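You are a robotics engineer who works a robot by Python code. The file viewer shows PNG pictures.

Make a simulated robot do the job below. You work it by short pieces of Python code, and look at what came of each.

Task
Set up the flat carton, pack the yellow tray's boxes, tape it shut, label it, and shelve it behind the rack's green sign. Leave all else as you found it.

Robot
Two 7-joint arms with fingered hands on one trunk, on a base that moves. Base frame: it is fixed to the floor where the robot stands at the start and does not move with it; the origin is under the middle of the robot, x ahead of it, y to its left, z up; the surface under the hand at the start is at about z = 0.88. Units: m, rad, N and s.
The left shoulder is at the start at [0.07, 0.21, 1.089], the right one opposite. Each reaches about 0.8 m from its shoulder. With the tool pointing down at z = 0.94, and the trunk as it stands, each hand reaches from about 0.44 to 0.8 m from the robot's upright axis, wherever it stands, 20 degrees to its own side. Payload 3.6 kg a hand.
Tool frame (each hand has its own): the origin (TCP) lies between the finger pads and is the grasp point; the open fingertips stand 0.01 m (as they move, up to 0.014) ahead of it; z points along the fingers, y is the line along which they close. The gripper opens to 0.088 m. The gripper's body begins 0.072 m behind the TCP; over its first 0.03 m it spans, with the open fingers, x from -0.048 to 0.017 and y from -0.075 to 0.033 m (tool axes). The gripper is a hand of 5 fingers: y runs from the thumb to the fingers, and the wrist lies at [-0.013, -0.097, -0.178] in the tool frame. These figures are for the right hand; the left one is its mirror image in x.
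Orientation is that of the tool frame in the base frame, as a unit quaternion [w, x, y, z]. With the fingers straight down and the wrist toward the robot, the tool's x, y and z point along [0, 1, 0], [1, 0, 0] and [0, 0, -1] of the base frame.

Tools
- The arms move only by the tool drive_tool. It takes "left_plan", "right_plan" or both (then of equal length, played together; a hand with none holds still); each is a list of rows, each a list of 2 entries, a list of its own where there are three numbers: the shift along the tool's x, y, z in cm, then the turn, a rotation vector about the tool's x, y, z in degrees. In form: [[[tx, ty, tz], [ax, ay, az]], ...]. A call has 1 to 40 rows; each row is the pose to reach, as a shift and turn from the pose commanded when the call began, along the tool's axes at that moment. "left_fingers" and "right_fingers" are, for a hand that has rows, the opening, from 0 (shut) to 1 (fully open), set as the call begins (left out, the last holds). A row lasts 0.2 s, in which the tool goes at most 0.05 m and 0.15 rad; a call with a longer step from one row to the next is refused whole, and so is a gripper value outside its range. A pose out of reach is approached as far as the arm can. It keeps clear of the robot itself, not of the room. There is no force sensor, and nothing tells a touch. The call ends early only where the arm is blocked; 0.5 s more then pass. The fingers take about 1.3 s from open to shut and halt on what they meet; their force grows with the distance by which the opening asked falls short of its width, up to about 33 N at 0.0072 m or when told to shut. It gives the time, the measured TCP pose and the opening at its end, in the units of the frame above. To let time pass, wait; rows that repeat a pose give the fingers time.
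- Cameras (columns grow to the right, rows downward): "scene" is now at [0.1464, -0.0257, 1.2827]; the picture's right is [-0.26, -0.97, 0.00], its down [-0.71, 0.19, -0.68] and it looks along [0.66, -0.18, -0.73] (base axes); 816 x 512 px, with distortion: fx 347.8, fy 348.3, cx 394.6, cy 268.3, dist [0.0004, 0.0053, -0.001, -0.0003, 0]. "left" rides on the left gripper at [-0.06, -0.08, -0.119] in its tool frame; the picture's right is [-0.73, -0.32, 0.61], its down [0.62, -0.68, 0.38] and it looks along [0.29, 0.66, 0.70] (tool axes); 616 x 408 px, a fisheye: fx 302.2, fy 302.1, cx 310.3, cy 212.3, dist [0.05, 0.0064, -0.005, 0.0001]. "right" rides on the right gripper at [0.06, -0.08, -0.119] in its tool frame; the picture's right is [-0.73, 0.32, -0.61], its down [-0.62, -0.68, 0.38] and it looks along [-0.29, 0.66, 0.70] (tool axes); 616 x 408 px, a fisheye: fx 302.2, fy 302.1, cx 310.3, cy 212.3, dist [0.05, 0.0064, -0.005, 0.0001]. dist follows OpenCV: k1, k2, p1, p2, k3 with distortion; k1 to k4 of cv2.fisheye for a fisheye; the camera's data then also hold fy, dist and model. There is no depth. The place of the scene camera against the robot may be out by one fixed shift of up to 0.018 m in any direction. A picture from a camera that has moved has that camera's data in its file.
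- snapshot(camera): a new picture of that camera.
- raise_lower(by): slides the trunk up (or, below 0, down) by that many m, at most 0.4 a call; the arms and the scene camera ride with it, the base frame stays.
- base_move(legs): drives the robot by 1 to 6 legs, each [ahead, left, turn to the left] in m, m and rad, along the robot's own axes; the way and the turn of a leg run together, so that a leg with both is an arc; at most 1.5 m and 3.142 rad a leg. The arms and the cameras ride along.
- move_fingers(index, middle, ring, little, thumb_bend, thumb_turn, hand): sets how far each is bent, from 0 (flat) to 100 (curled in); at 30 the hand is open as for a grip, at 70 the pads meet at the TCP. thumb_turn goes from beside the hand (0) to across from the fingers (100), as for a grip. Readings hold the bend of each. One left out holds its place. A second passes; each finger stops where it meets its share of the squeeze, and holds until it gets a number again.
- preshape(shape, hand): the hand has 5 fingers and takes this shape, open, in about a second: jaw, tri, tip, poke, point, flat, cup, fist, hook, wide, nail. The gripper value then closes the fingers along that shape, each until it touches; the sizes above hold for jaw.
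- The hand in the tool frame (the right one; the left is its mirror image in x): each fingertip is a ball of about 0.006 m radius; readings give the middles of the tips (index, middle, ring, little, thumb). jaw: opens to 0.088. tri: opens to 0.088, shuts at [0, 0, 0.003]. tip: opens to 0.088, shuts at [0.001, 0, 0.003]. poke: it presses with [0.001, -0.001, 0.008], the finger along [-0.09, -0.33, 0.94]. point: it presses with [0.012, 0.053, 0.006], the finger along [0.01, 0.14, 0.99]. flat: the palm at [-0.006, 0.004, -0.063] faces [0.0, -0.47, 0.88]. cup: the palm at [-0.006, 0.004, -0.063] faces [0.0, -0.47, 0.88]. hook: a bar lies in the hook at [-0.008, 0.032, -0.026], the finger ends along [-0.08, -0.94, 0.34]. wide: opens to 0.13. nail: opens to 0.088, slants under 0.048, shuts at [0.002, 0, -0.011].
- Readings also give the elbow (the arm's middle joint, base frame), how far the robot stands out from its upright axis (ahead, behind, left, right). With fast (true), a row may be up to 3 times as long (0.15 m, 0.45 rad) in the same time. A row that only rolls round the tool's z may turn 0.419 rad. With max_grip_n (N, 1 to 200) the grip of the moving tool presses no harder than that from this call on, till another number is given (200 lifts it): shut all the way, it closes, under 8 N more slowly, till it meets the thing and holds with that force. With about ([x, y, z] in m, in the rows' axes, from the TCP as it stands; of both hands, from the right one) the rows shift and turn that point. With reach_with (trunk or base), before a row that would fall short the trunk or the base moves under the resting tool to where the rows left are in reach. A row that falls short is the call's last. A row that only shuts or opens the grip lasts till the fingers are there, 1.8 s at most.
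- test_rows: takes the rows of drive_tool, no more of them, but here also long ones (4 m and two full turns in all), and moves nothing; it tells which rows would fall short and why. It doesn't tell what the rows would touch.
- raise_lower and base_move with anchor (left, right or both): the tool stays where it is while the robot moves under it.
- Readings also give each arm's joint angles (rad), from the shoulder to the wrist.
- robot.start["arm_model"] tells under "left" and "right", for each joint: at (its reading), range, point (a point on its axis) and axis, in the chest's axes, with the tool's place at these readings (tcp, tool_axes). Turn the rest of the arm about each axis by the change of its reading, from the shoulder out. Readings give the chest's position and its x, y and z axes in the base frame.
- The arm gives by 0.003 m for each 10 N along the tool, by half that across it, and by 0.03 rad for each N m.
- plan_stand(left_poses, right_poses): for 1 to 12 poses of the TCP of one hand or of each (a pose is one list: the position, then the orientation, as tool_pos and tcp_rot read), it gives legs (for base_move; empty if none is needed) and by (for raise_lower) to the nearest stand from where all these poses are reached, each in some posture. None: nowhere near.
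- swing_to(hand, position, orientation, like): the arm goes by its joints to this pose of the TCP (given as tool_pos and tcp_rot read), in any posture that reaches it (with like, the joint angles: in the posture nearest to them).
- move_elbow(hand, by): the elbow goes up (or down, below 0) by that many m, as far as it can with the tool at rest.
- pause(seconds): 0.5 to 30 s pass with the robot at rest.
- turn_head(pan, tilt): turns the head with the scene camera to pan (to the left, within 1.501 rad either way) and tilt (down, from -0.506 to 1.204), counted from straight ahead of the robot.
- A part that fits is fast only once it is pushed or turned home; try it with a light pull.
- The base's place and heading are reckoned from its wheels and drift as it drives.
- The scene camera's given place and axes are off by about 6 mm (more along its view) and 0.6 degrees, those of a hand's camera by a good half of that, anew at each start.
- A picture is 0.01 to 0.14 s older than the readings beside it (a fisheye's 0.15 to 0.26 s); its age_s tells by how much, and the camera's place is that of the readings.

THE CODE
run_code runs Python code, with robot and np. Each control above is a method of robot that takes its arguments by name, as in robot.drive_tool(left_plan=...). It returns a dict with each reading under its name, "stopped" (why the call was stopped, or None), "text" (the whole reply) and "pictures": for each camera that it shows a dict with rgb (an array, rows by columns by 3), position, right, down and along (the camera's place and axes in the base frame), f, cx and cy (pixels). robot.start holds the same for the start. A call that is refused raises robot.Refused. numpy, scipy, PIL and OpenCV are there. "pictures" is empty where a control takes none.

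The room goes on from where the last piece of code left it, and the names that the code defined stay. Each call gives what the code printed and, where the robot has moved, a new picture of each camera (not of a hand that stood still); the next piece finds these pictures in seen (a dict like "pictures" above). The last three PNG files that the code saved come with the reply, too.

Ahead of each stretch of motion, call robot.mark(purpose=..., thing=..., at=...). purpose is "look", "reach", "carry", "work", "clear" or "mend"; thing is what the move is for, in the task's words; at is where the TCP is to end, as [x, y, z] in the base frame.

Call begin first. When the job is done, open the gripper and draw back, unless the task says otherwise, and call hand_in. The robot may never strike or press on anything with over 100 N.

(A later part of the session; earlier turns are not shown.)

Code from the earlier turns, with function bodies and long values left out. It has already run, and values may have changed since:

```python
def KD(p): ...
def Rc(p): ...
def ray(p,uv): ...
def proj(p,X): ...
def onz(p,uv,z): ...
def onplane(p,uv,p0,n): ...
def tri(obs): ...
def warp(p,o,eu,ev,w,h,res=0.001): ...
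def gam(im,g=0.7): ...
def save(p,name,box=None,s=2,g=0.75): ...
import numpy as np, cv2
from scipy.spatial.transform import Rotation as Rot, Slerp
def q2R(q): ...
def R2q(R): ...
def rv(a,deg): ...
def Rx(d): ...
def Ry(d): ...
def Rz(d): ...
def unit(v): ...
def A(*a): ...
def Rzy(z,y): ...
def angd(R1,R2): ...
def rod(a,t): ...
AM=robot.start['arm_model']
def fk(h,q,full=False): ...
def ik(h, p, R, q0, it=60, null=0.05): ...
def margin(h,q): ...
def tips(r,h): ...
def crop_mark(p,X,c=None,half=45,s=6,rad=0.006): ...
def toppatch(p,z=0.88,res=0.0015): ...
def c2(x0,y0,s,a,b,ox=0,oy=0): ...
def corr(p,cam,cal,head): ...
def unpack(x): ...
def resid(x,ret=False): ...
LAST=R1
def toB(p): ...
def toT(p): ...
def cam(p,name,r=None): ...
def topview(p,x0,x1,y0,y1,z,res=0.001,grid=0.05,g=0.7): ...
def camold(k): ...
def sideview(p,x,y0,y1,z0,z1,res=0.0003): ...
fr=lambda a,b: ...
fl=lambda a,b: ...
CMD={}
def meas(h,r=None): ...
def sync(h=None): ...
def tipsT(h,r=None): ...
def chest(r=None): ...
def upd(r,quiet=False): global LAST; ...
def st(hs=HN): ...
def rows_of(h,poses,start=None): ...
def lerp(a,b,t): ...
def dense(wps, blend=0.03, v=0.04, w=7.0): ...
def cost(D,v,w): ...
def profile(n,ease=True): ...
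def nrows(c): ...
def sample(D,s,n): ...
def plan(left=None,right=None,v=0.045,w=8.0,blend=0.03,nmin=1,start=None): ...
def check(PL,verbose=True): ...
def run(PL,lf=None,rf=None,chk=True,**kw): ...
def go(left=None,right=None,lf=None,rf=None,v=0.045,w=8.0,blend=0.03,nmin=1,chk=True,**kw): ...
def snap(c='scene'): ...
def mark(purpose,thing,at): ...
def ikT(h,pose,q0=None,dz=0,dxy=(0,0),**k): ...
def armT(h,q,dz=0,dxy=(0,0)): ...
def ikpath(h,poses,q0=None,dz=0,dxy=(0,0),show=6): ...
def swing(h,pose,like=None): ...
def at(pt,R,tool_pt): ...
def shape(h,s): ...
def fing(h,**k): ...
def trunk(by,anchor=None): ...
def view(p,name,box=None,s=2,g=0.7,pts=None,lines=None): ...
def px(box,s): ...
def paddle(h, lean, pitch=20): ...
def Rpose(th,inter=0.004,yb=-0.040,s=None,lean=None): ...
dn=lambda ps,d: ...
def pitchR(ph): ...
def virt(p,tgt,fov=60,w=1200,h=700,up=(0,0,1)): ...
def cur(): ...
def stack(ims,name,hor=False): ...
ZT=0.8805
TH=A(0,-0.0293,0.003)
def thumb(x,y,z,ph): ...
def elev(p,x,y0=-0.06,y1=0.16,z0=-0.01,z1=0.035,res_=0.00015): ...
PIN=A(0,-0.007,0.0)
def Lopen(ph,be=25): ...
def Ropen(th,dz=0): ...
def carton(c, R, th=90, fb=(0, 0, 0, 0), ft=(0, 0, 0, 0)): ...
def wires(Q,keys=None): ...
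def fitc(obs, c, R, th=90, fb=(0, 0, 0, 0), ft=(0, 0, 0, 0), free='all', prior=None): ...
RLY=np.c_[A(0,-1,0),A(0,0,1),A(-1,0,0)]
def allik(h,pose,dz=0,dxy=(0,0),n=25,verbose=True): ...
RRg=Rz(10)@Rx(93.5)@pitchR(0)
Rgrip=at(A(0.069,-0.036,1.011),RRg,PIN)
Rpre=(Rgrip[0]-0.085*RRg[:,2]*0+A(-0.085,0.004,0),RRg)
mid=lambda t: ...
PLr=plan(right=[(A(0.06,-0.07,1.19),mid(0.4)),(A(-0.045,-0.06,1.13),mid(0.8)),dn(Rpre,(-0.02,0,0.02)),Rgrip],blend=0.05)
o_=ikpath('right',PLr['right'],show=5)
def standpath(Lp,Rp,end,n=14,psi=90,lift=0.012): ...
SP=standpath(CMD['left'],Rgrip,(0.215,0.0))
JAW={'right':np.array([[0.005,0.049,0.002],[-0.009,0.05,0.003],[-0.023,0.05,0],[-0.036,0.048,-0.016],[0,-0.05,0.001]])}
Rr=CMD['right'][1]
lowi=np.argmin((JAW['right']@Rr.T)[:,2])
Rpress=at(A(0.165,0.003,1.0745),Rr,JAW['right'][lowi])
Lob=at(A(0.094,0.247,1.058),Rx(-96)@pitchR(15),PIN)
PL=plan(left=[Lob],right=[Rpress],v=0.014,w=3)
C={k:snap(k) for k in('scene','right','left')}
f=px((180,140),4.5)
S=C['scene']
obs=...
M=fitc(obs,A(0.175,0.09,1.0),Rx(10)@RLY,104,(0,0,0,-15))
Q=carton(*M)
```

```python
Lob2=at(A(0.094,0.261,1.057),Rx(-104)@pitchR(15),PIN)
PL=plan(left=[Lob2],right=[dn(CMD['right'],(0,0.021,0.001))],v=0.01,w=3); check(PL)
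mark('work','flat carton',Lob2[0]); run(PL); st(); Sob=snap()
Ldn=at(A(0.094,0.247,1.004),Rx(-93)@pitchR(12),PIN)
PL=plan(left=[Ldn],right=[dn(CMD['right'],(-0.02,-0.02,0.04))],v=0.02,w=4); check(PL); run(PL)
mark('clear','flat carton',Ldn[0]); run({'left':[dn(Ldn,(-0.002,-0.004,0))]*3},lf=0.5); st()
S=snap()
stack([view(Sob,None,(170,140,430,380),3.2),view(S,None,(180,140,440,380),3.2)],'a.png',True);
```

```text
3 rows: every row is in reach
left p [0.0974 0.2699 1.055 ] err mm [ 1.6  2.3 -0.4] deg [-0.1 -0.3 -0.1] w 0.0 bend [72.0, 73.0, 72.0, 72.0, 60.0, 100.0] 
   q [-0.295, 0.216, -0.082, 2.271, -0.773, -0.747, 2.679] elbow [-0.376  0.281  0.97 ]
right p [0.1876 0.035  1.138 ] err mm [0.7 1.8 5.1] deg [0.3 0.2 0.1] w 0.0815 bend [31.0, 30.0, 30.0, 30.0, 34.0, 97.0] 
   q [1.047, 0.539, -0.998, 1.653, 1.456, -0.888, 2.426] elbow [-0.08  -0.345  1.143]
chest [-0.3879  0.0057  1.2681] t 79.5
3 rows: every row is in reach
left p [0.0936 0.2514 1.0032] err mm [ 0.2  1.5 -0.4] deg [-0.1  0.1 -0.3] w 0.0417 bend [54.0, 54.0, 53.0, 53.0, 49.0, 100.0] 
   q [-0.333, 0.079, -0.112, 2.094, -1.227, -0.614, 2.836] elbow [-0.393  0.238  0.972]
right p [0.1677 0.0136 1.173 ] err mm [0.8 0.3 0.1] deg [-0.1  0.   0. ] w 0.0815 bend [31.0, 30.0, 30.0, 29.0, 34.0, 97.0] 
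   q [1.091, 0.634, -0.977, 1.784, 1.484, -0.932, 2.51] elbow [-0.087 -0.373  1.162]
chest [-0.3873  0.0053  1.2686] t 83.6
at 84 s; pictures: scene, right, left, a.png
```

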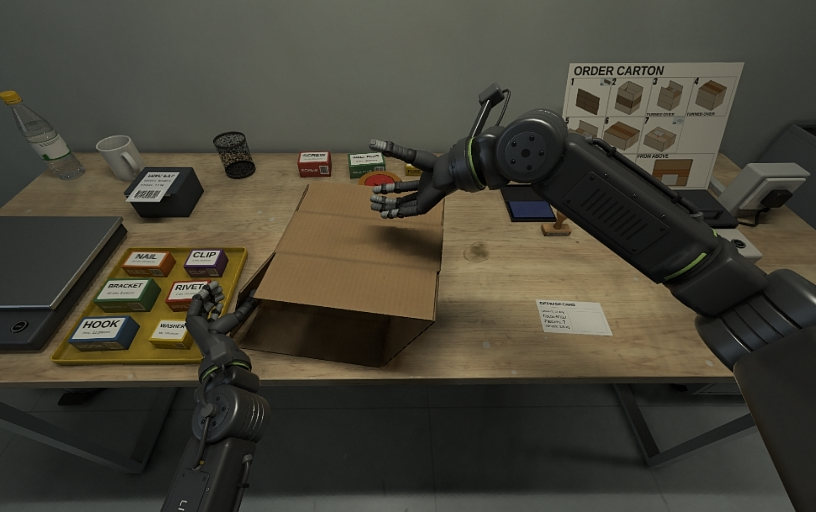

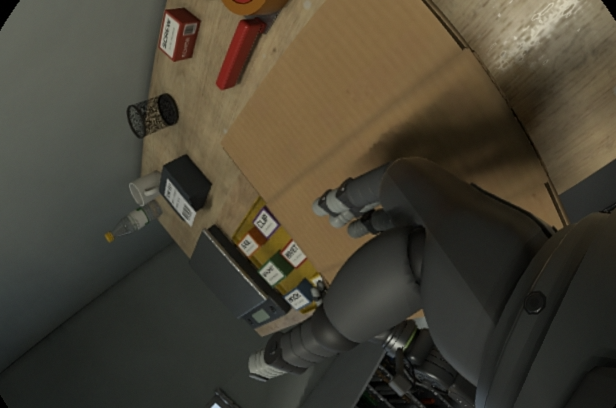

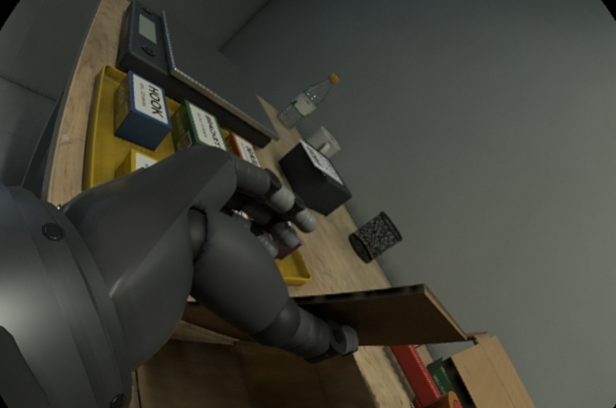

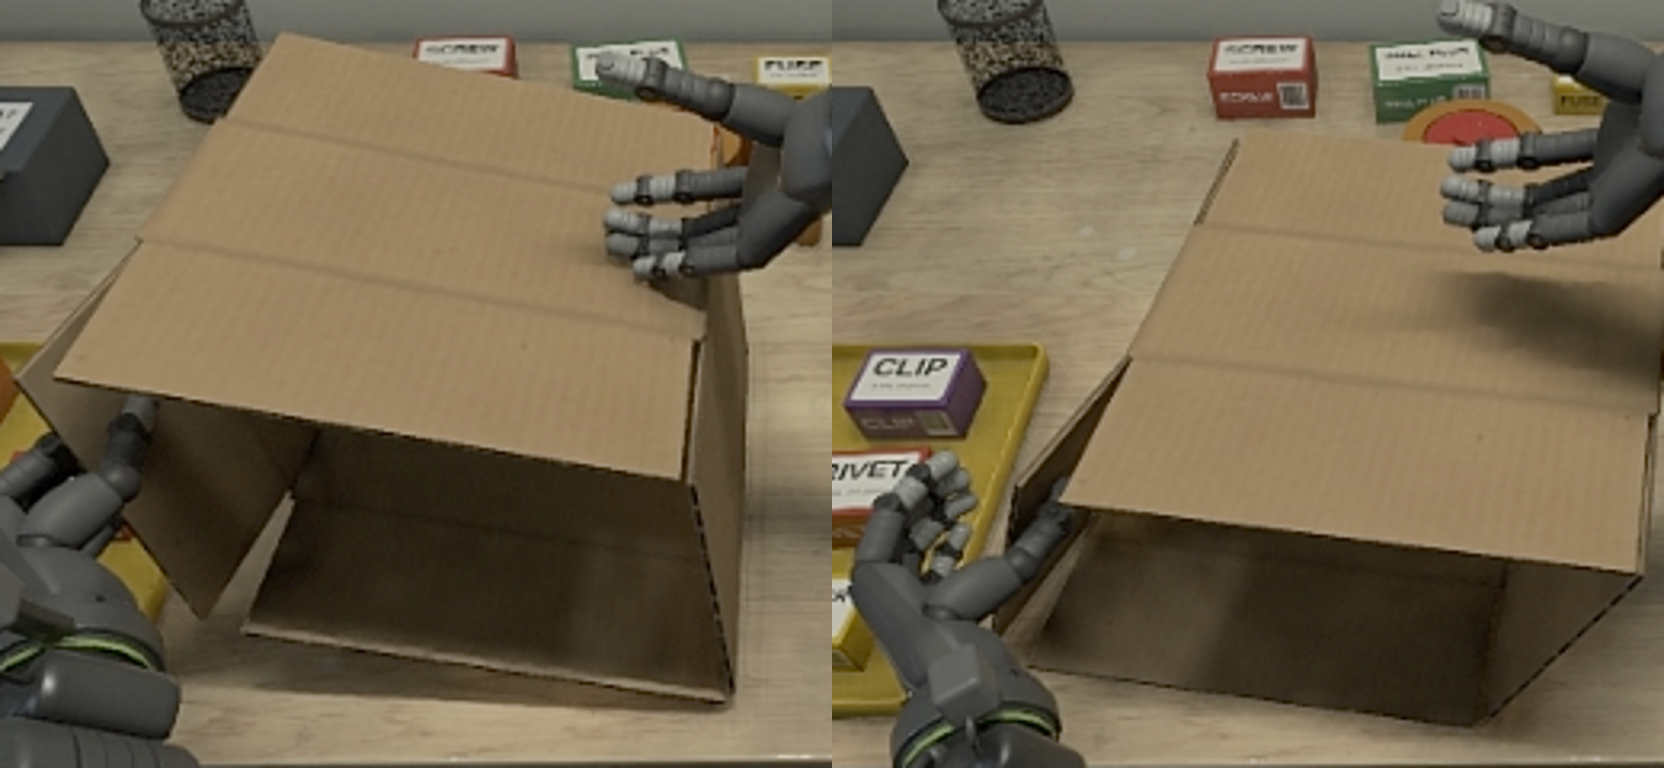

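```python
C=cur(); f=px((170,140),3.2)
obs=[(Sob,'b2',2,f(55,377)),(Sob,'b2',3,f(684,481)),(Sob,'t2',2,f(280,32)),(Sob,'w2',2,f(139,240)),(Sob,'w2',3,f(705,337)),(Sob,'w2',1,f(226,118)),(Sob,'b0',2,f(726,701)),(Sob,'b0',3,f(242,631)),(Sob,'b1',3,f(734,690)),(Sob,'b1',2,f(693,486)),(Sob,'b3',3,f(16,380)),(Sob,'b3',2,f(204,620)),(Sob,'w0',3,f(290,495))]
M1=fitc(obs,A(0.175,0.09,1.0),Rx(10)@RLY,104,(0,0,0,-15),prior={7:2,9:2,13:2})
S=C['scene']; g=px((180,140),3.2); f=lambda a,b:g(a-832,b)
obs=[(S,'b2',2,f(1060,503)),(S,'b2',3,f(1636,573)),(S,'t2',2,f(1243,133)),(S,'w2',2,f(1131,356)),(S,'w2',3,f(1657,412)),(S,'w2',1,f(1198,223)),(S,'b0',2,f(1472,725)),(S,'b0',3,f(1026,667)),(S,'b1',3,f(1482,721)),(S,'b1',2,f(1642,577)),(S,'b3',3,f(1014,486)),
(C['right'],'t2',2,(221,146)),(C['right'],'w2',0,(469,48)),(C['left'],'b3',3,(425,286))]
M=fitc(obs,A(0.175,0.06,0.96),Rz(-7)@RLY,62,(0,0,0,-20),prior={7:2,9:2,13:2})
Q=carton(*M); print({k:np.round(Q[k],3) for k in('w0','w2','b3')}); print(tipsT('left')[4])
```

```text
c [0.1796 0.1094 1.0051] rot [ 0.1  1.9 -3.8] th 106.4 fb [ -1.  -0.  -1. -11.] ft [ 0.  0. -1.  0.] res [-0.4  0.5  0.3 -0.   0.9  0.1  0.4  0.   0.1  0.6 -1.7  0.5  0.1 -0.3 -0.1 -0.  -0.4  0.7  0.3 -0.7  0.  -0.3  0.1 -0.5  0.5 -0.5]
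c [0.1711 0.0794 0.9702] rot [-0.  -1.  -1.6] th 65.5 fb [ -1.   0.  -2. -11.] ft [0. 0. 0. 0.] res [ 0.3  0.3  1.3  0.4  2.2 -0.3 -0.1  1.1  0.6  1.7 -0.4  1.6  0.7  0.1 -0.1 -0.6  0.1 -1.   0.3 -0.3  2.6  1.  -0.9 -1.6 -1.9  2.   0.3 -0.6]
{'w0': array([[ 0.247,  0.237,  0.89 ],
       [ 0.208, -0.02 ,  0.889],
       [ 0.109, -0.005,  0.887],
       [ 0.148,  0.252,  0.888]]), 'w2': array([[ 0.194, -0.094,  1.053],
       [ 0.233,  0.164,  1.053],
       [ 0.134,  0.179,  1.051],
       [ 0.095, -0.079,  1.051]]), 'b3': array([[0.137, 0.179, 1.049],
       [0.151, 0.251, 0.891],
       [0.066, 0.279, 0.896],
       [0.052, 0.208, 1.054]])}
[0.0884 0.2166 1.0051]
at 84 s; pictures: none, as the robot has not moved
```

```python
YAW=Rz(-8.6); B=A(0.158,-0.012,ZT+0.004)
th0=tipsT('left')[4]
Rg=YAW@Rx(-66)@pitchR(10); ppt=th0+0.006*Rg[:,1]+0.003*Rg[:,2]
loc=YAW.T@(ppt-B)-A(0,0.26,0); relp=Rx(65.5)@loc; print(ppt,relp)
def Lsk(ph,ps,extra=0):
    p=B+YAW@(A(0,0.26*np.cos(np.radians(ps)),0.26*np.sin(np.radians(ps)))+Rx(-ph)@relp)
    return at(p,YAW@Rx(-ph-0.5-extra)@pitchR(10),PIN)
def Rsk(ph,ps,dz=0):
    c=A(0,-0.18*np.cos(np.radians(ph)),0.18*np.sin(np.radians(ph)))+Rx(ps)@A(0,0.03,0.0055)
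    return at(B+YAW@c+A(0.01,0,dz),Rx(-ps*0.5)@Rr,JAW['right'][2])
G=Lsk(65.5,0); a=CMD['left']
PL=plan(left=[at(th0,Rg,TH)],right=[Rsk(65.5,0,0.012)],v=0.04,w=7); check(PL)
seq=[(65.5+37*t,31*max(0,(t-0.25)/0.75),6*t) for t in profile(14)]
PL2={'left':[Lsk(*s) for s in seq],'right':[Rsk(s[0],s[1],0.002) for s in seq]}; check(PL2); ikpath('left',PL2['left'],show=3)
print(PL2['left'][-1][0],PL2['right'][-1][0])
mark('mend','flat carton',G[0]); run(PL); a=CMD['left']
run({'left':[lerp(a,G,t) for t in (0.35,0.7,1)]},lf=0.0); run({'left':[G],'right':[Rsk(65.5,0,0.004)]},lf=0.0); st(); print(tipsT('left'))
```

```text
[0.0931 0.2209 1.0072] [-0.099 -0.128  0.015]
6 rows: every row is in reach
14 rows: every row is in reach
0 [-0.32  0.24 -0.19  2.03 -1.58 -0.58  2.88] err 0.0 0.0 m 0.12 el [-0.38  0.28  0.98] wr [-0.1   0.2   0.97]
4 [-0.32 -0.11  0.1   2.14 -0.89 -0.24  2.22] err 0.0 0.0 m 0.29 el [-0.39  0.18  0.97] wr [-0.1   0.22  1.01]
8 [-0.25 -0.02  0.09  2.33 -0.43 -0.6   2.02] err 0.0 0.0 m 0.18 el [-0.36  0.21  0.96] wr [-0.1   0.23  1.08]
12 [-0.12 -0.02  0.11  2.46 -0.26 -0.92  2.03] err 0.0 0.0 m 0.05 el [-0.33  0.21  0.96] wr [-0.1   0.24  1.14]
13 [-0.11 -0.02  0.11  2.47 -0.25 -0.95  2.03] err 0.0 0.0 m 0.04 el [-0.32  0.21  0.96] wr [-0.1   0.24  1.15]
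[0.102  0.2713 1.1379] [0.1838 0.0595 1.1361]
left p [0.0955 0.2284 1.0109] err mm [0.2 1.5 0.8] deg [ 0.4 -0.1 -0.2] w 0.0 bend [73.0, 73.0, 72.0, 72.0, 60.0, 100.0] 
   q [-0.323, 0.255, -0.197, 2.03, -1.62, -0.581, 2.899] elbow [-0.386  0.286  0.974]
right p [ 0.1686 -0.0611  1.1129] err mm [ 0.8 -0.6  0.6] deg [-0.1 -0.1  0.1] w 0.0815 bend [31.0, 30.0, 30.0, 29.0, 34.0, 97.0] 
   q [0.915, 0.791, -0.911, 1.754, 1.642, -0.885, 2.211] elbow [-0.131 -0.409  1.141]
chest [-0.3879  0.004   1.2676] t 91.6
[[0.0936 0.2225 1.013 ]
 [0.0967 0.2283 1.0013]
 [0.0965 0.238  0.9895]
 [0.0887 0.247  0.9792]
 [0.0914 0.2157 1.0035]]
at 92 s; pictures: scene, right, left
```

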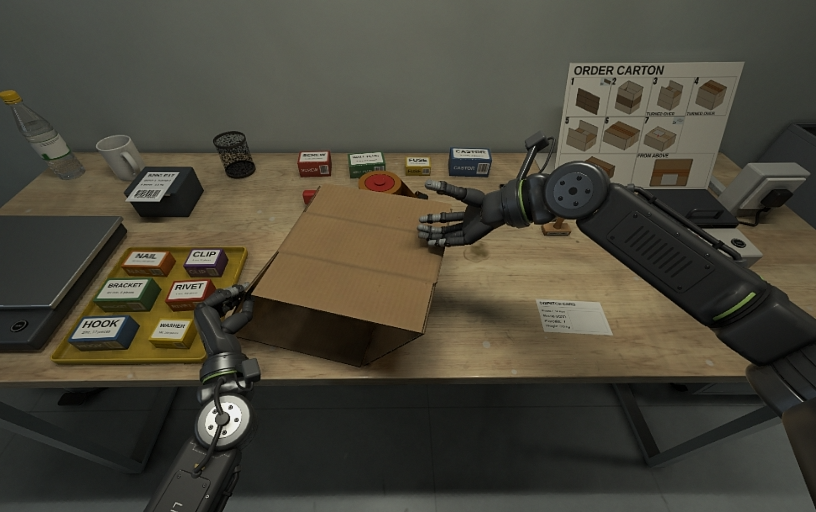

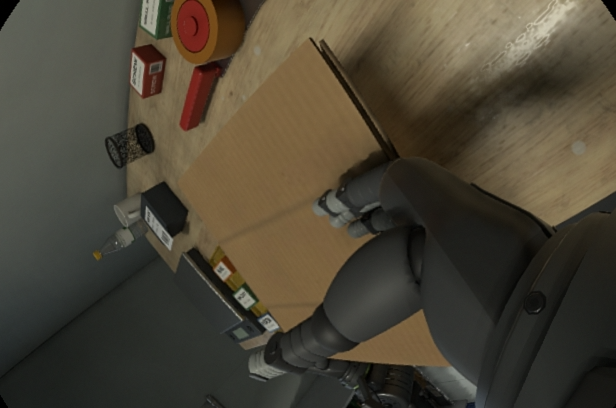

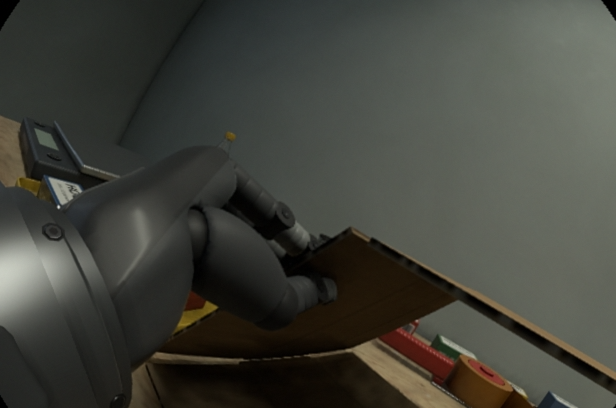

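```python
C=cur(); S=C['scene']
obs=[(S,'b2',2,(252,293)),(S,'b2',3,(423,334)),(S,'t2',2,(321,184.5)),(S,'w2',2,(279,251)),(S,'w2',3,(437,283)),(S,'b0',2,(361,365)),
(C['right'],'t2',2,(178,182)),(C['right'],'t2',3,(310,38)),(C['right'],'t1',2,(322,40)),(C['left'],'b3',3,(350,228))]
M=fitc(obs,A(0.165,0.06,0.965),Rz(-17)@RLY,65,(0,0,0,-3),prior={7:2,9:2,13:2,12:2,3:2,4:2})
Q=carton(*M); print({k:np.round(Q[k],3) for k in('w0','w2','b3')}); print(tipsT('right'))
stack([view(S,None,(200,155,470,380),3,lines=wires(Q)),view(C['right'],None,(170,0,560,400),1.7,lines=wires(Q))],'a.png',True);
```

```text
c [0.1719 0.0835 0.965 ] rot [-1.7 -0.5  1.5] th 56.3 fb [ 1.  0. -2. -5.] ft [-0. -0. -2.  0.] res [-1.7  2.6 -1.6 -1.1  3.  -0.8 -1.2  1.9 -1.2 -0.1 -0.3  0.9 -0.3  1.   0.8 -0.6 -0.9 -1.3  0.3 -0.1]
{'w0': array([[ 0.269,  0.241,  0.887],
       [ 0.199, -0.009,  0.893],
       [ 0.103,  0.018,  0.891],
       [ 0.173,  0.268,  0.885]]), 'w2': array([[ 0.171, -0.101,  1.045],
       [ 0.241,  0.149,  1.039],
       [ 0.144,  0.176,  1.037],
       [ 0.075, -0.074,  1.044]]), 'b3': array([[0.148, 0.177, 1.035],
       [0.175, 0.266, 0.887],
       [0.091, 0.296, 0.89 ],
       [0.063, 0.208, 1.037]])}
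[[ 0.1885 -0.0586  1.0683]
 [ 0.1759 -0.0564  1.0632]
 [ 0.1617 -0.0572  1.0587]
 [ 0.1462 -0.0724  1.0548]
 [ 0.1537 -0.06    1.1604]]
at 92 s; pictures: a.png
```

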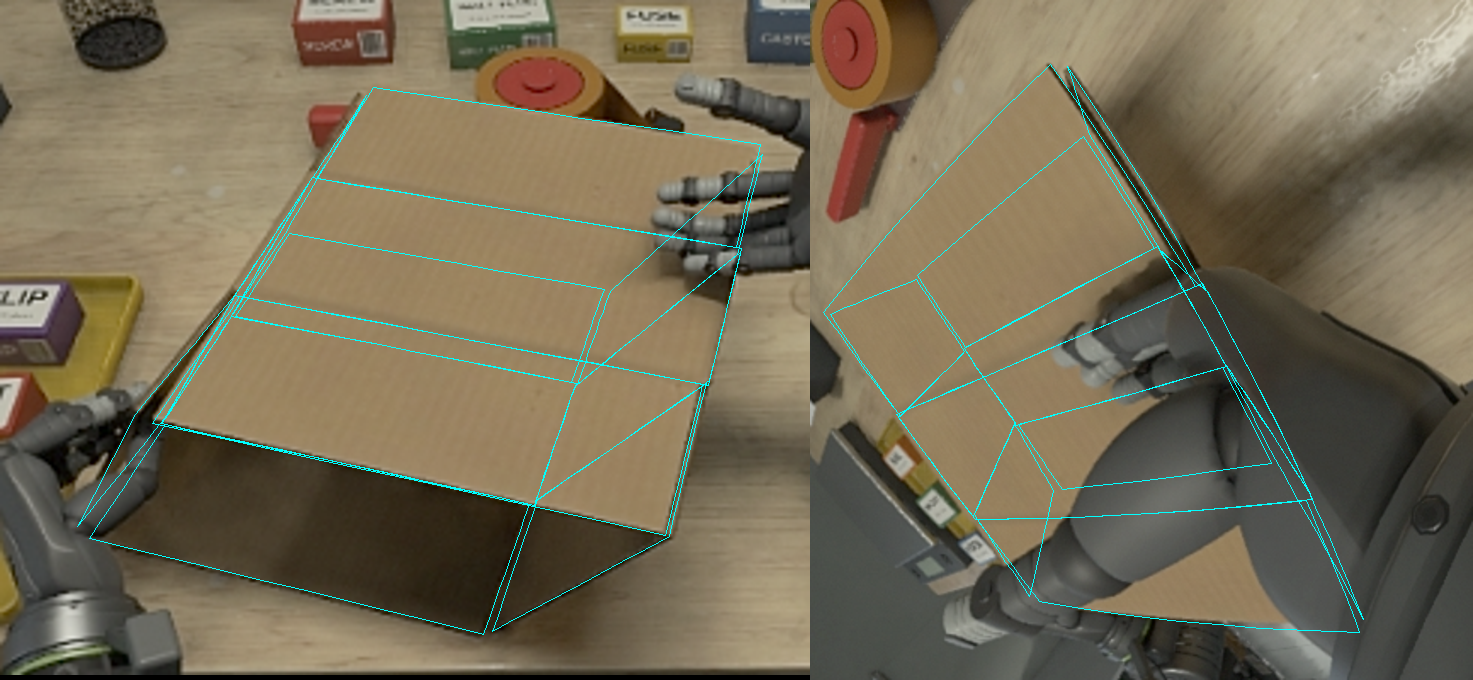

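```python
B0=A(0.151,0.004,ZT+0.004); pp=CMD['left'][0]+CMD['left'][1]@PIN
relp=Rx(58)@(Rz(15.5)@(pp-B0)-A(0,0.26,0)); print(relp)
Rrel=Rx(58)@Rz(15.5)@CMD['left'][1]
def sk(ph,ps,yaw,Bp,extra=0,dz=0):
    Y=Rz(yaw); p=Bp+Y@(A(0,0.26*np.cos(np.radians(ps)),0.26*np.sin(np.radians(ps)))+Rx(-ph)@relp)
    L_=at(p,Y@Rx(-ph-extra)@Rrel,PIN)
    c=A(0.015,-0.18*np.cos(np.radians(ph)),0.18*np.sin(np.radians(ph)))+Rx(ps)@A(0,0.035,0.0065)
    return L_,at(Bp+Y@c+A(0,0,dz),Rx(-ps*0.5)@Rr,JAW['right'][2])
B1=A(0.165,-0.04,ZT+0.004)
seq=[sk(58+45*t,30*max(0,(t-0.25)/0.75),-15.5+9.5*t,B0+(B1-B0)*min(1,t*1.5),2*t,0.003) for t in profile(16)]
PL2={'left':[s[0] for s in seq],'right':[s[1] for s in seq]}; check(PL2); print(seq[0][1][0]-CMD['right'][0],seq[-1][0][0],seq[-1][1][0])
mark('work','flat carton',seq[-1][0][0]); run(PL2); st()
C={k:snap(k) for k in('scene','right','left')}
view(C['scene'],'a.png',(180,100,460,380),4);
```

```text
[-0.1137 -0.1393  0.0087]
16 rows: left hand would fall short: row 14, 15, 16 (row 14: joint 4 at its end (1 is at the shoulder); short by 0.004 m and 0.017 rad; the last pose is in reach with the trunk moved by 0.05 m; with reach_with the robot looks for a place from which the rows are in reach)
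[-0.0096 -0.0002 -0.0084] [0.0807 0.2417 1.1455] [0.1935 0.0355 1.1398]
16 rows: left hand would fall short: row 14, 15, 16 (row 14: joint 4 at its end (1 is at the shoulder); short by 0.004 m and 0.017 rad; the last pose is in reach with the trunk moved by 0.05 m; with reach_with the robot looks for a place from which the rows are in reach)
Traceback (most recent call last):
  File "code48", line 13, in <module>
    mark('work','flat carton',seq[-1][0][0]); run(PL2); st()
                                              ~~~^^^^^
RuntimeError: out of reach
at 94 s; pictures: scene
```

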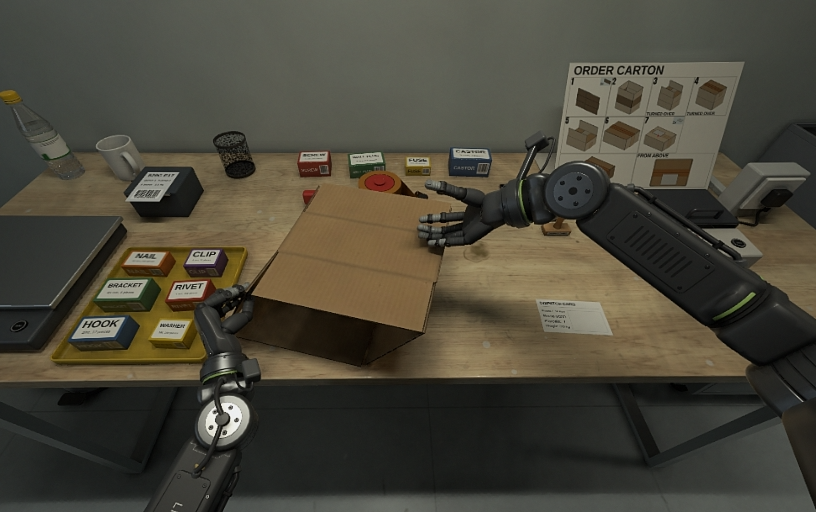

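```python
B1=A(0.195,-0.04,ZT+0.004)
seq=[sk(58+45*t,30*max(0,(t-0.25)/0.75),-15.5+9.5*t,B0+(B1-B0)*min(1,t*1.5),2*t,0.003) for t in profile(16)]
PL2={'left':[s[0] for s in seq],'right':[s[1] for s in seq]}
mark('work','flat carton',seq[-1][0][0]); run(PL2); st()
C={k:snap(k) for k in('scene','right','left')}
view(C['scene'],'a.png',(180,100,460,380),4);
```

```text
left p [0.1122 0.2427 1.1445] err mm [ 1.5  1.  -1. ] deg [ 0.1 -0.  -0.2] w 0.0 bend [73.0, 73.0, 72.0, 72.0, 60.0, 100.0] 
   q [0.033, 0.075, -0.15, 2.464, -0.557, -1.304, 2.304] elbow [-0.279  0.233  0.962]
right p [0.2241 0.0373 1.1406] err mm [0.6 1.7 0.8] deg [ 0.  -0.   0.2] w 0.0815 bend [31.0, 30.0, 30.0, 31.0, 34.0, 97.0] 
   q [1.241, 0.429, -1.082, 1.459, 1.396, -1.108, 2.41] elbow [-0.046 -0.315  1.19 ]
chest [-0.3872  0.0051  1.2682] t 98.9
at 100 s; pictures: scene, right, left, a.png
```

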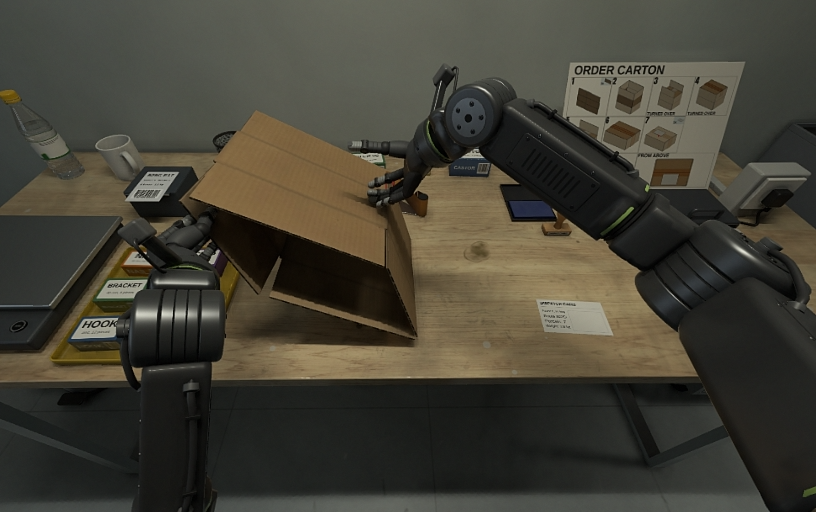

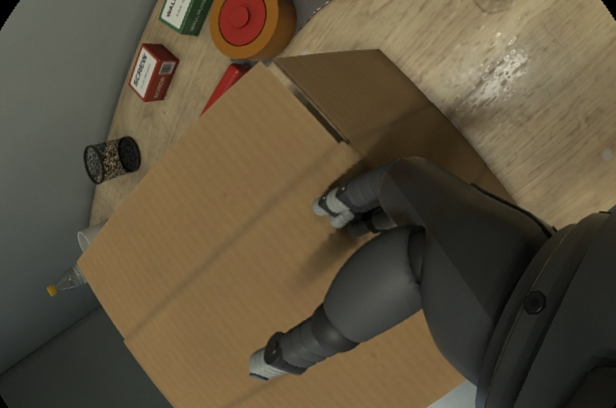

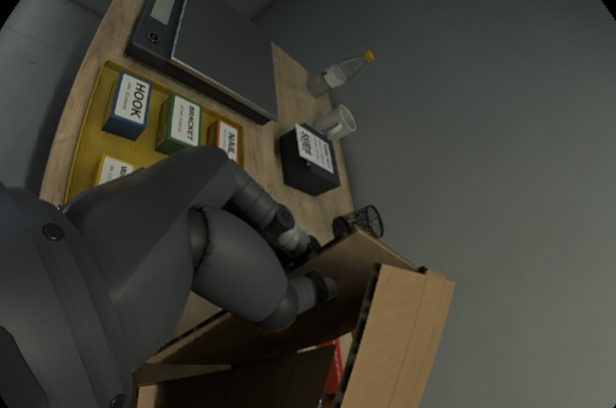

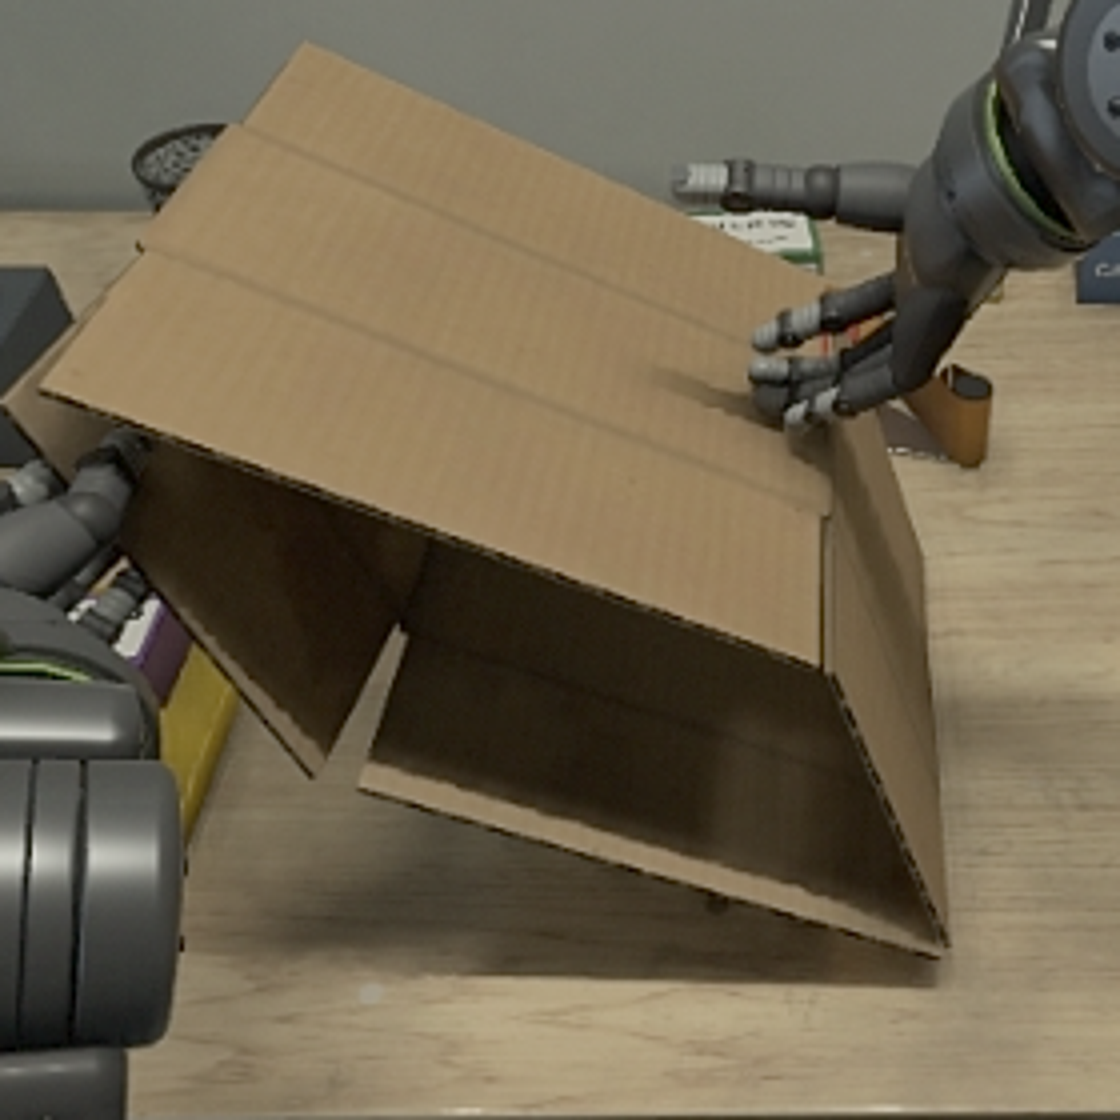

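```python
S=C['scene']; f=px((180,100),4)
obs=[(S,'b2',2,f(38,390)),(S,'b2',3,f(820,669)),(S,'t2',2,f(306,40)),(S,'w2',2,f(141,246)),(S,'w2',3,f(831,514)),(S,'w2',1,f(229,122)),(S,'b0',2,f(939,957)),(S,'b0',3,f(358,790)),(S,'b1',3,f(949,945)),(S,'b1',2,f(833,674)),(S,'b3',3,f(2,402)),(S,'b3',2,f(314,779)),(S,'w0',3,f(400,625)),
(C['right'],'t2',2,(77,262)),(C['right'],'t2',3,(260,61)),(C['right'],'t1',3,(379,49)),(C['right'],'t1',2,(274,58)),(C['left'],'b3',3,(356,229)),(C['left'],'b2',2,(378,264))]
M=fitc(obs,A(0.2,0.09,1.03),Rx(30)@RLY,133,(0,0,0,-12),prior={7:2,9:2,13:2})
Q=carton(*M); print({k:np.round(Q[k],3) for k in('w0','w2','b3')})
```

```text
c [0.2119 0.0915 1.0369] rot [-3.4  5.5  0.3] th 133.4 fb [-0. -1. -1. -9.] ft [ 0. -2. -2.  0.] res [-0.8 -1.2 -0.5 -0.6 -1.3  1.1 -1.4 -0.4 -1.6  1.2 -0.2  1.4  0.4  0.6 -0.7 -0.6  0.3  1.1 -0.2 -0.7 -1.6 -0.9 -0.2 -0.2  0.3  0.5 -0.7  0.4  2.1
 -1.2 -0.7 -0.8 -1.4 -0.5  0.2  0.4 -0.6  0.9]
{'w0': array([[ 0.259,  0.182,  1.004],
       [ 0.248, -0.051,  0.888],
       [ 0.149, -0.051,  0.898],
       [ 0.159,  0.182,  1.014]]), 'w2': array([[0.265, 0.001, 1.06 ],
       [0.275, 0.234, 1.176],
       [0.176, 0.234, 1.185],
       [0.165, 0.001, 1.07 ]]), 'b3': array([[0.178, 0.233, 1.182],
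       [0.162, 0.182, 1.017],
       [0.074, 0.196, 1.021],
       [0.089, 0.246, 1.187]])}
at 100 s; pictures: none, as the robot has not moved
```

```python
B2=A(0.205,-0.078,ZT+0.004)
Le,Re=sk(90,0,-2,B2,-4,0.05)
Lm,Rm=sk(97,15,-4,(B1+B2)/2+A(0,0.006,0),-1,0.035)
PL=plan(left=[Lm,Le],right=[Rm,Re],v=0.022,w=4); check(PL)
mark('carry','flat carton',Le[0]); run(PL); st(); S0=snap()
mark('clear','flat carton',Le[0]); run({'left':[dn(Le,(-0.002,-0.005,0))]*3},lf=0.5); print(tipsT('left')[[1,4]])
S=snap()
stack([view(S0,None,(220,140,480,380),3.2),view(S,None,(220,140,480,380),3.2)],'a.png',True);
```

```text
8 rows: every row is in reach
left p [0.1011 0.2023 1.0227] err mm [-0.3  0.9 -0.6] deg [-0.2 -0.  -0.4] w 0.0 bend [72.0, 73.0, 72.0, 73.0, 60.0, 100.0] 
   q [-0.169, 0.168, -0.415, 2.112, -1.204, -1.077, 2.768] elbow [-0.343  0.254  0.965]
right p [ 0.2291 -0.0464  1.1753] err mm [ 1.3  1.4 -0.2] deg [ 0.1  0.1 -0.1] w 0.0815 bend [31.0, 30.0, 30.0, 31.0, 34.0, 97.0] 
   q [1.117, 0.625, -0.897, 1.492, 1.686, -1.028, 2.185] elbow [-0.081 -0.368  1.167]
chest [-0.389   0.0052  1.2672] t 104.8
[[0.1053 0.2192 1.0127]
 [0.0987 0.1671 1.0262]]
at 107 s; pictures: scene, right, left, a.png
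```

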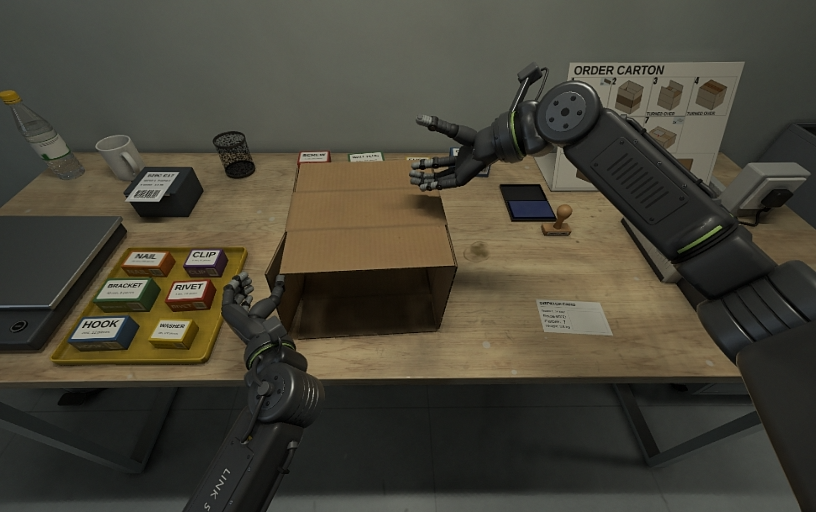

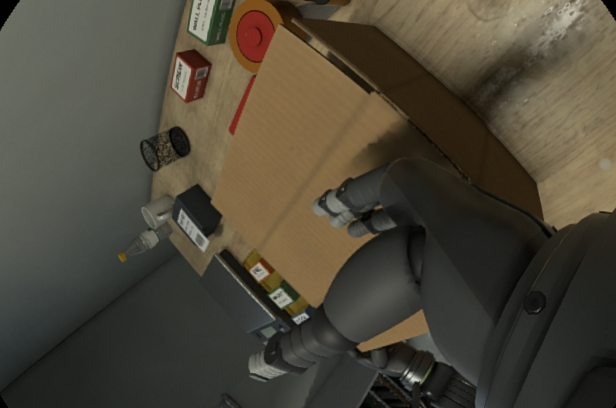

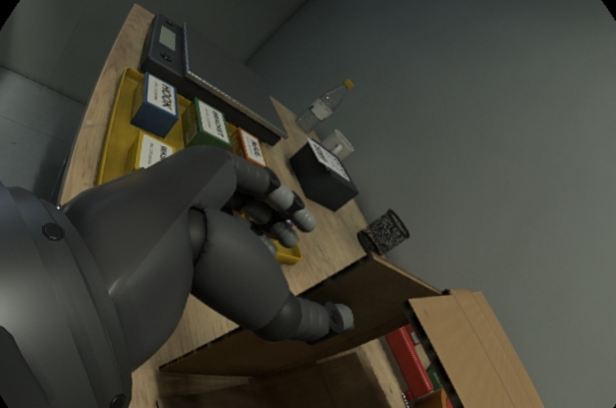

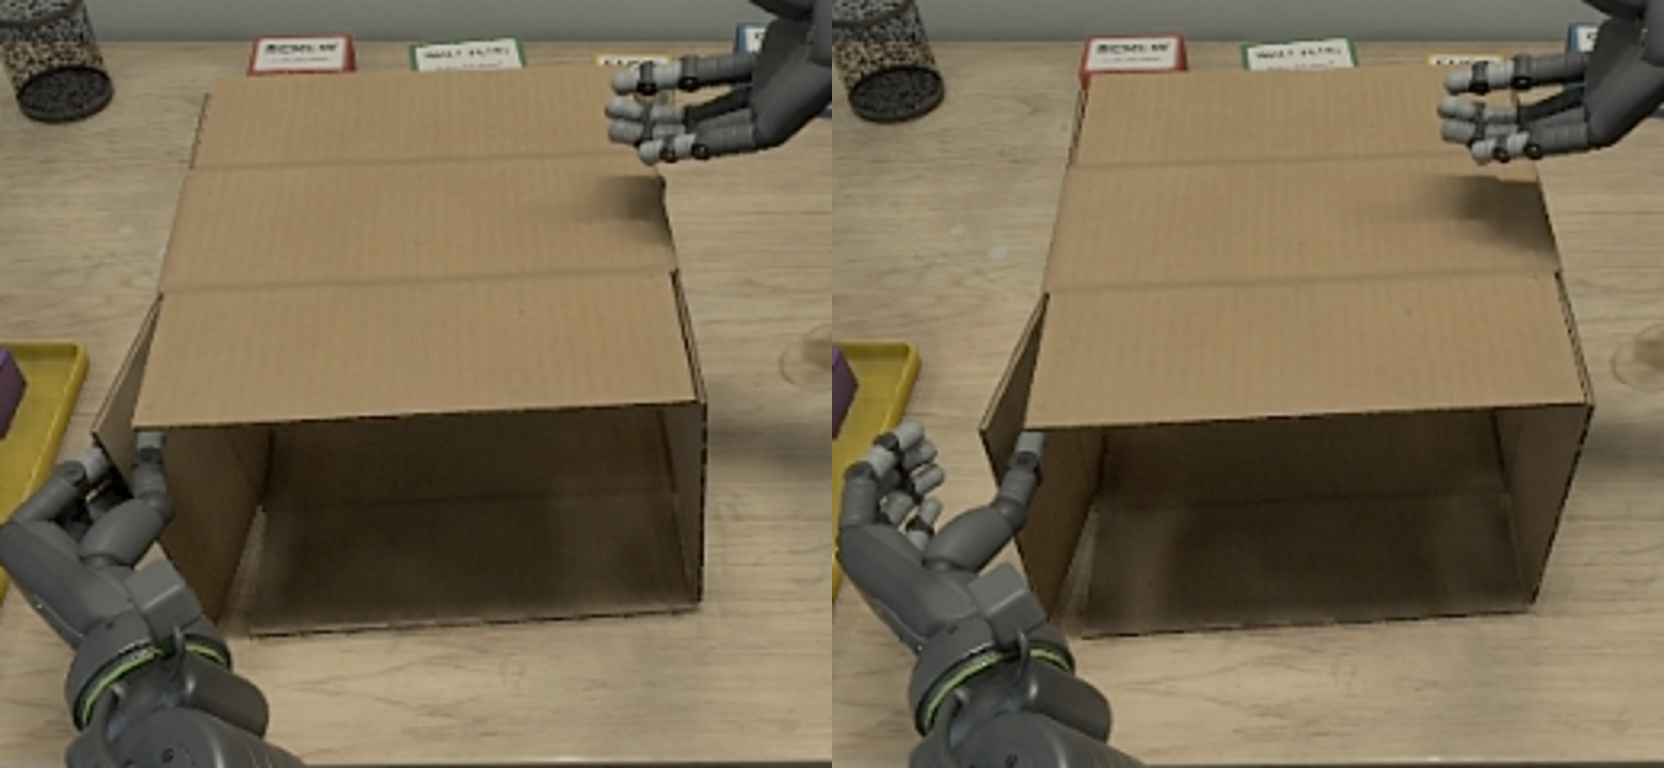

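```python
C=cur(); g=px((220,140),3.2); f=lambda a,b:g(a-832,b)
def obsl(S,f,P_): return [(S,k,i,f(*uv)) for (k,i),uv in zip([('b2',2),('b2',3),('t2',2),('w2',2),('w2',3),('w2',1),('b0',2),('b0',3),('b1',2),('b3',3),('w0',3),('w0',2)],P_)]
M0=fitc(obsl(S0,g,[(134,428),(694,401),(214,79),(160,292),(678,270),(189,169),(697,608),(249,636),(706,402),(93,433),(263,508),(680,492)]),A(0.21,0.05,0.973),RLY,90,(0,0,0,-12),prior={7:2,9:2,13:2})
M=fitc(obsl(S,f,[(1025,430),(1582,404),(1091,79),(1046,293),(1561,271),(1069,168),(1531,609),(1082,637),(1594,405),(981,430),(1097,509),(1512,492)])+[(C['left'],'b3',3,(370,254)),(C['left'],'b2',2,(407,300)),(C['right'],'t2',2,(210,203)),(C['right'],'t2',3,(280,25))],A(0.21,0.04,0.973),RLY,85,(0,0,0,-12),prior={7:2,9:2,13:2})
Q=carton(*M); print({k:np.round(Q[k],3) for k in('w0','w2','b3')})
n=unit(np.cross(Q['b3'][1]-Q['b3'][0],Q['b3'][3]-Q['b3'][0])); print((tipsT('left')-Q['b3'][0])@n)
```

```text
c [0.2207 0.0509 0.9783] rot [0.2 0.4 3.4] th 95.5 fb [  1.  -1.  -0. -10.] ft [ 0.  0. -1.  0.] res [-0.8  0.2  1.3  0.4  0.4  0.3 -0.4  0.2 -0.3  0.6 -0.   0.8 -0.2  0.5  0.5 -0.4 -0.  -0.2  0.  -1.  -0.2  0.1 -0.2 -1.5]
c [0.2219 0.0376 0.9764] rot [ 0.6 -0.5  3.8] th 87.7 fb [  1.  -1.  -2. -12.] ft [-0.  0. -1.  0.] res [-0.  -0.3  2.1 -0.5 -0.7  0.1 -0.3  0.6 -0.4  1.2 -0.5  1.2 -0.6  0.2  1.2 -0.3  0.   0.3 -0.2  0.2 -0.2 -0.1 -0.3 -1.5  0.6 -0.2 -0.7 -0.6  0.7
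  0.9 -0.1 -2. ]
{'w0': array([[ 0.264,  0.175,  0.888],
       [ 0.281, -0.084,  0.886],
       [ 0.181, -0.091,  0.885],
       [ 0.164,  0.169,  0.887]]), 'w2': array([[ 0.28 , -0.094,  1.065],
       [ 0.263,  0.166,  1.068],
       [ 0.163,  0.159,  1.067],
       [ 0.18 , -0.1  ,  1.064]]), 'b3': array([[0.166, 0.16 , 1.064],
       [0.167, 0.169, 0.89 ],
       [0.078, 0.181, 0.891],
       [0.077, 0.172, 1.064]])}
[ 0.0507  0.0477  0.0459  0.0452 -0.0039]
at 107 s; pictures: none, as the robot has not moved
```

```python
src=r'''
def _dec(R,a,b,c):
    # R (n,3,3) = Rot(a,t1)Rot(b,t2)Rot(c,t3); two branches
    v=R@c; k=v@a
    A_=a@c-(a@b)*(b@c); B_=a@np.cross(b,c); C_=k-(a@b)*(b@c)
    base=np.arctan2(B_,A_); dl=np.arccos(np.clip(C_/np.hypot(A_,B_),-1,1)); out=[]
    for t2 in(base+dl,base-dl):
        R2=Rot.from_rotvec(t2[:,None]*b).as_matrix(); u=R2@c
        up=u-np.outer(u@a,a); vp=v-np.outer(v@a,a)
        t1=np.arctan2(np.cross(up,vp)@a,(up*vp).sum(1))
        R3=np.transpose(Rot.from_rotvec(t1[:,None]*a).as_matrix()@R2,(0,2,1))@R
        t3=Rot.from_matrix(R3).as_rotvec()@c
        out.append(np.c_[t1,t2,t3])
    return out
for h in AM:
    m=AM[h]; m['q4']=np.linspace(m['rg'][3,0]+0.3,m['rg'][3,1]+0.3,300)
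    m['w0']=np.array([m['pt'][3]+rod(m['ax'][3],q-m['at'][3])@(m['pt'][5]-m['pt'][3]) for q in m['q4']]); m['d4']=np.linalg.norm(m['w0']-m['pt'][1],axis=1)
    k=m['d4'].argmax(); m['q4']=m['q4'][k:]; m['w0']=m['w0'][k:]; m['d4']=m['d4'][k:]
    m['wt']=m['R0'].T@(m['pt'][5]-np.array(m['tcp']))
PHI=np.radians(np.arange(-150,151,5))
def sols(h,pose,ch):
    # ch = chest position in bench frame (axes taken from the present chest); returns q (branches*nphi,7), margin, elbow
    m=AM[h]; Rch=chest()[1]; p=Rch.T@(pose[0]-ch); R=Rch.T@pose[1]; s=m['pt'][1]; w=p+R@m['wt']; d=np.linalg.norm(w-s)
    if d>m['d4'][0]: return None
    q4=np.interp(-d,-m['d4'],m['q4']); R4=rod(m['ax'][3],q4-m['at'][3]); w0=m['pt'][3]+R4@(m['pt'][5]-m['pt'][3])
    sg=1 if h=='left' else -1; u=unit(w-s); e0=m['pt'][3]-s; u0=unit(w0-s)
    out_=A(0,sg,0); n=unit(out_-u*(out_@u)); F1=np.c_[u,n,np.cross(u,n)]; n0=unit(e0-u0*(e0@u0)); F0=np.c_[u0,n0,np.cross(u0,n0)]
    Rs=Rot.from_rotvec(sg*PHI[:,None]*u).as_matrix()@(F1@F0.T)
    el=s+Rs@e0; Rw=np.transpose(Rs@R4,(0,2,1))@(R@m['R0'].T); at_=np.array(m['at']); Qs=[]
    for S_ in _dec(Rs,*m['ax'][:3]):
        for W_ in _dec(Rw,*m['ax'][4:]):
            q=np.c_[S_+at_[:3],np.full(len(PHI),q4),W_+at_[4:]]; mid=m['rg'].mean(1); Qs.append((q-mid+np.pi)%(2*np.pi)-np.pi+mid)
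    Qs=np.vstack(Qs); mg=np.minimum(Qs-m['rg'][:,0],m['rg'][:,1]-Qs).min(1); el=np.vstack([el]*4)
    body=np.maximum(sg*el[:,1]-0.225,el[:,0]-0.27); mg=np.minimum(mg,body*8); mg=np.where(Qs[:,1]>1.5,-1,mg)
    return Qs,mg,el@Rch.T+ch
def dp(h,poses,ch=None,q0=None,show=5,step=0.55):
    ch=chest()[0] if ch is None else np.array(ch); SS=[sols(h,p,ch) for p in poses]
    if any(s is None for s in SS): print(h,'too far at',[i for i,s in enumerate(SS) if s is None]); return None
    pen=lambda mg:np.where(mg<0,50-100*mg,0)+np.maximum(0,0.3-mg)**2*10
    c=pen(SS[0][1])+(0 if q0 is None else 30*((SS[0][0]-np.array(q0))**2).sum(1)); bk=[]
    for a,b in zip(SS[:-1],SS[1:]):
        D=np.abs(a[0][:,None]-b[0][None]); T_=(D**2).sum(2)*2+np.where(D.max(2)>step,200,0)+c[:,None]; bk.append(T_.argmin(0)); c=T_.min(0)+pen(b[1])
    i=int(c.argmin()); idx=[i]
    for b in bk[::-1]: i=int(b[i]); idx.append(i)
    idx=idx[::-1]; q=np.array([s[0][i] for s,i in zip(SS,idx)]); mg=np.array([s[1][i] for s,i in zip(SS,idx)]); el=np.array([s[2][i] for s,i in zip(SS,idx)])
    print(h,'min margin',round(mg.min(),2),'max step',round(np.abs(np.diff(q,axis=0)).max(),2) if len(q)>1 else 0,'cost',round(c.min(),1))
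    if show:
        for k in sorted(set(np.linspace(0,len(q)-1,show).round().astype(int))): print('  ',k,np.round(q[k],2),round(mg[k],2),np.round(el[k],2))
    return q
'''
open('srs.py','w').write(src); exec(src)
q=dp('left',[CMD['left']],q0=LAST['left_joint angles'],show=1)
# stand-up by the top long flap, right hand
def standL(ps,y0=0.03,y1=-0.05,xe0=0.363,xe1=0.115,lag=0):
    a=np.radians(ps); t=min(1,ps/52.); xe=xe0+(xe1-xe0)*(np.sin(a)/np.sin(np.radians(52)) if ps<52 else 1)
    rel=Ry(ps)@A(-0.238,0,0.181)
    return (A(xe,y0+(y1-y0)*t,ZT+0.002)+rel, Rz(3.8*(1-t))@pitchR(ps*(1-lag/90)))
ch0=chest()[0]
for dz in(0,0.13):
    P_=[standL(p) for p in np.linspace(0,90,19)]
    dp('right',P_,ch0+A(0,0,dz))
print([np.round(p[0],3) for p in P_[::3]])
```

```text
left min margin 0.12 max step 0 cost 0.4
   0 [-0.17  0.13 -0.42  2.1  -1.23 -1.07  2.76] 0.12 [-0.34  0.24  0.96]
right min margin -0.38 max step 0.55 cost 256.9
   0 [ 0.42  0.23 -1.18  1.61 -1.81 -1.17  1.9 ] 0.23 [-0.19 -0.25  0.99]
   4 [ 0.31  0.27 -0.99  2.18 -1.18 -1.06  1.14] 0.33 [-0.22 -0.26  0.98]
   9 [ 1.16  0.52 -1.32  2.38 -0.14 -1.79  1.31] -0.38 [-0.07 -0.34  1.16]
   14 [ 2.11  0.42 -2.1   1.86  0.88 -1.07  1.74] 0.34 [-0.07 -0.31  1.4 ]
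   18 [ 1.81  0.22 -1.91  1.08  1.39 -1.01  0.97] 0.4 [-0.03 -0.25  1.33]
right min margin -0.13 max step 0.29 cost 72.4
   0 [ 0.52  0.09 -1.49  1.01 -1.75 -1.53  2.28] -0.13 [-0.17 -0.21  1.13]
   4 [ 0.28  0.35 -1.16  1.84 -1.48 -1.13  1.65] 0.29 [-0.23 -0.29  1.11]
   9 [ 0.19  0.26 -0.8   2.22 -0.73 -1.16  0.87] 0.25 [-0.25 -0.26  1.1 ]
   14 [ 0.83  0.37 -0.96  1.82  0.08 -1.41  0.99] 0.0 [-0.1  -0.3   1.21]
   18 [ 1.22  0.19 -1.23  1.01  0.67 -1.14  0.84] 0.27 [-0.03 -0.24  1.3 ]
[array([0.125, 0.03 , 1.064]), array([0.099, 0.007, 1.119]), array([ 0.09 , -0.016,  1.158]), array([ 0.1  , -0.039,  1.179]), array([ 0.153, -0.05 ,  1.179]), array([ 0.228, -0.05 ,  1.159]), array([ 0.296, -0.05 ,  1.12 ])]
at 107 s; pictures: none, as the robot has not moved
```

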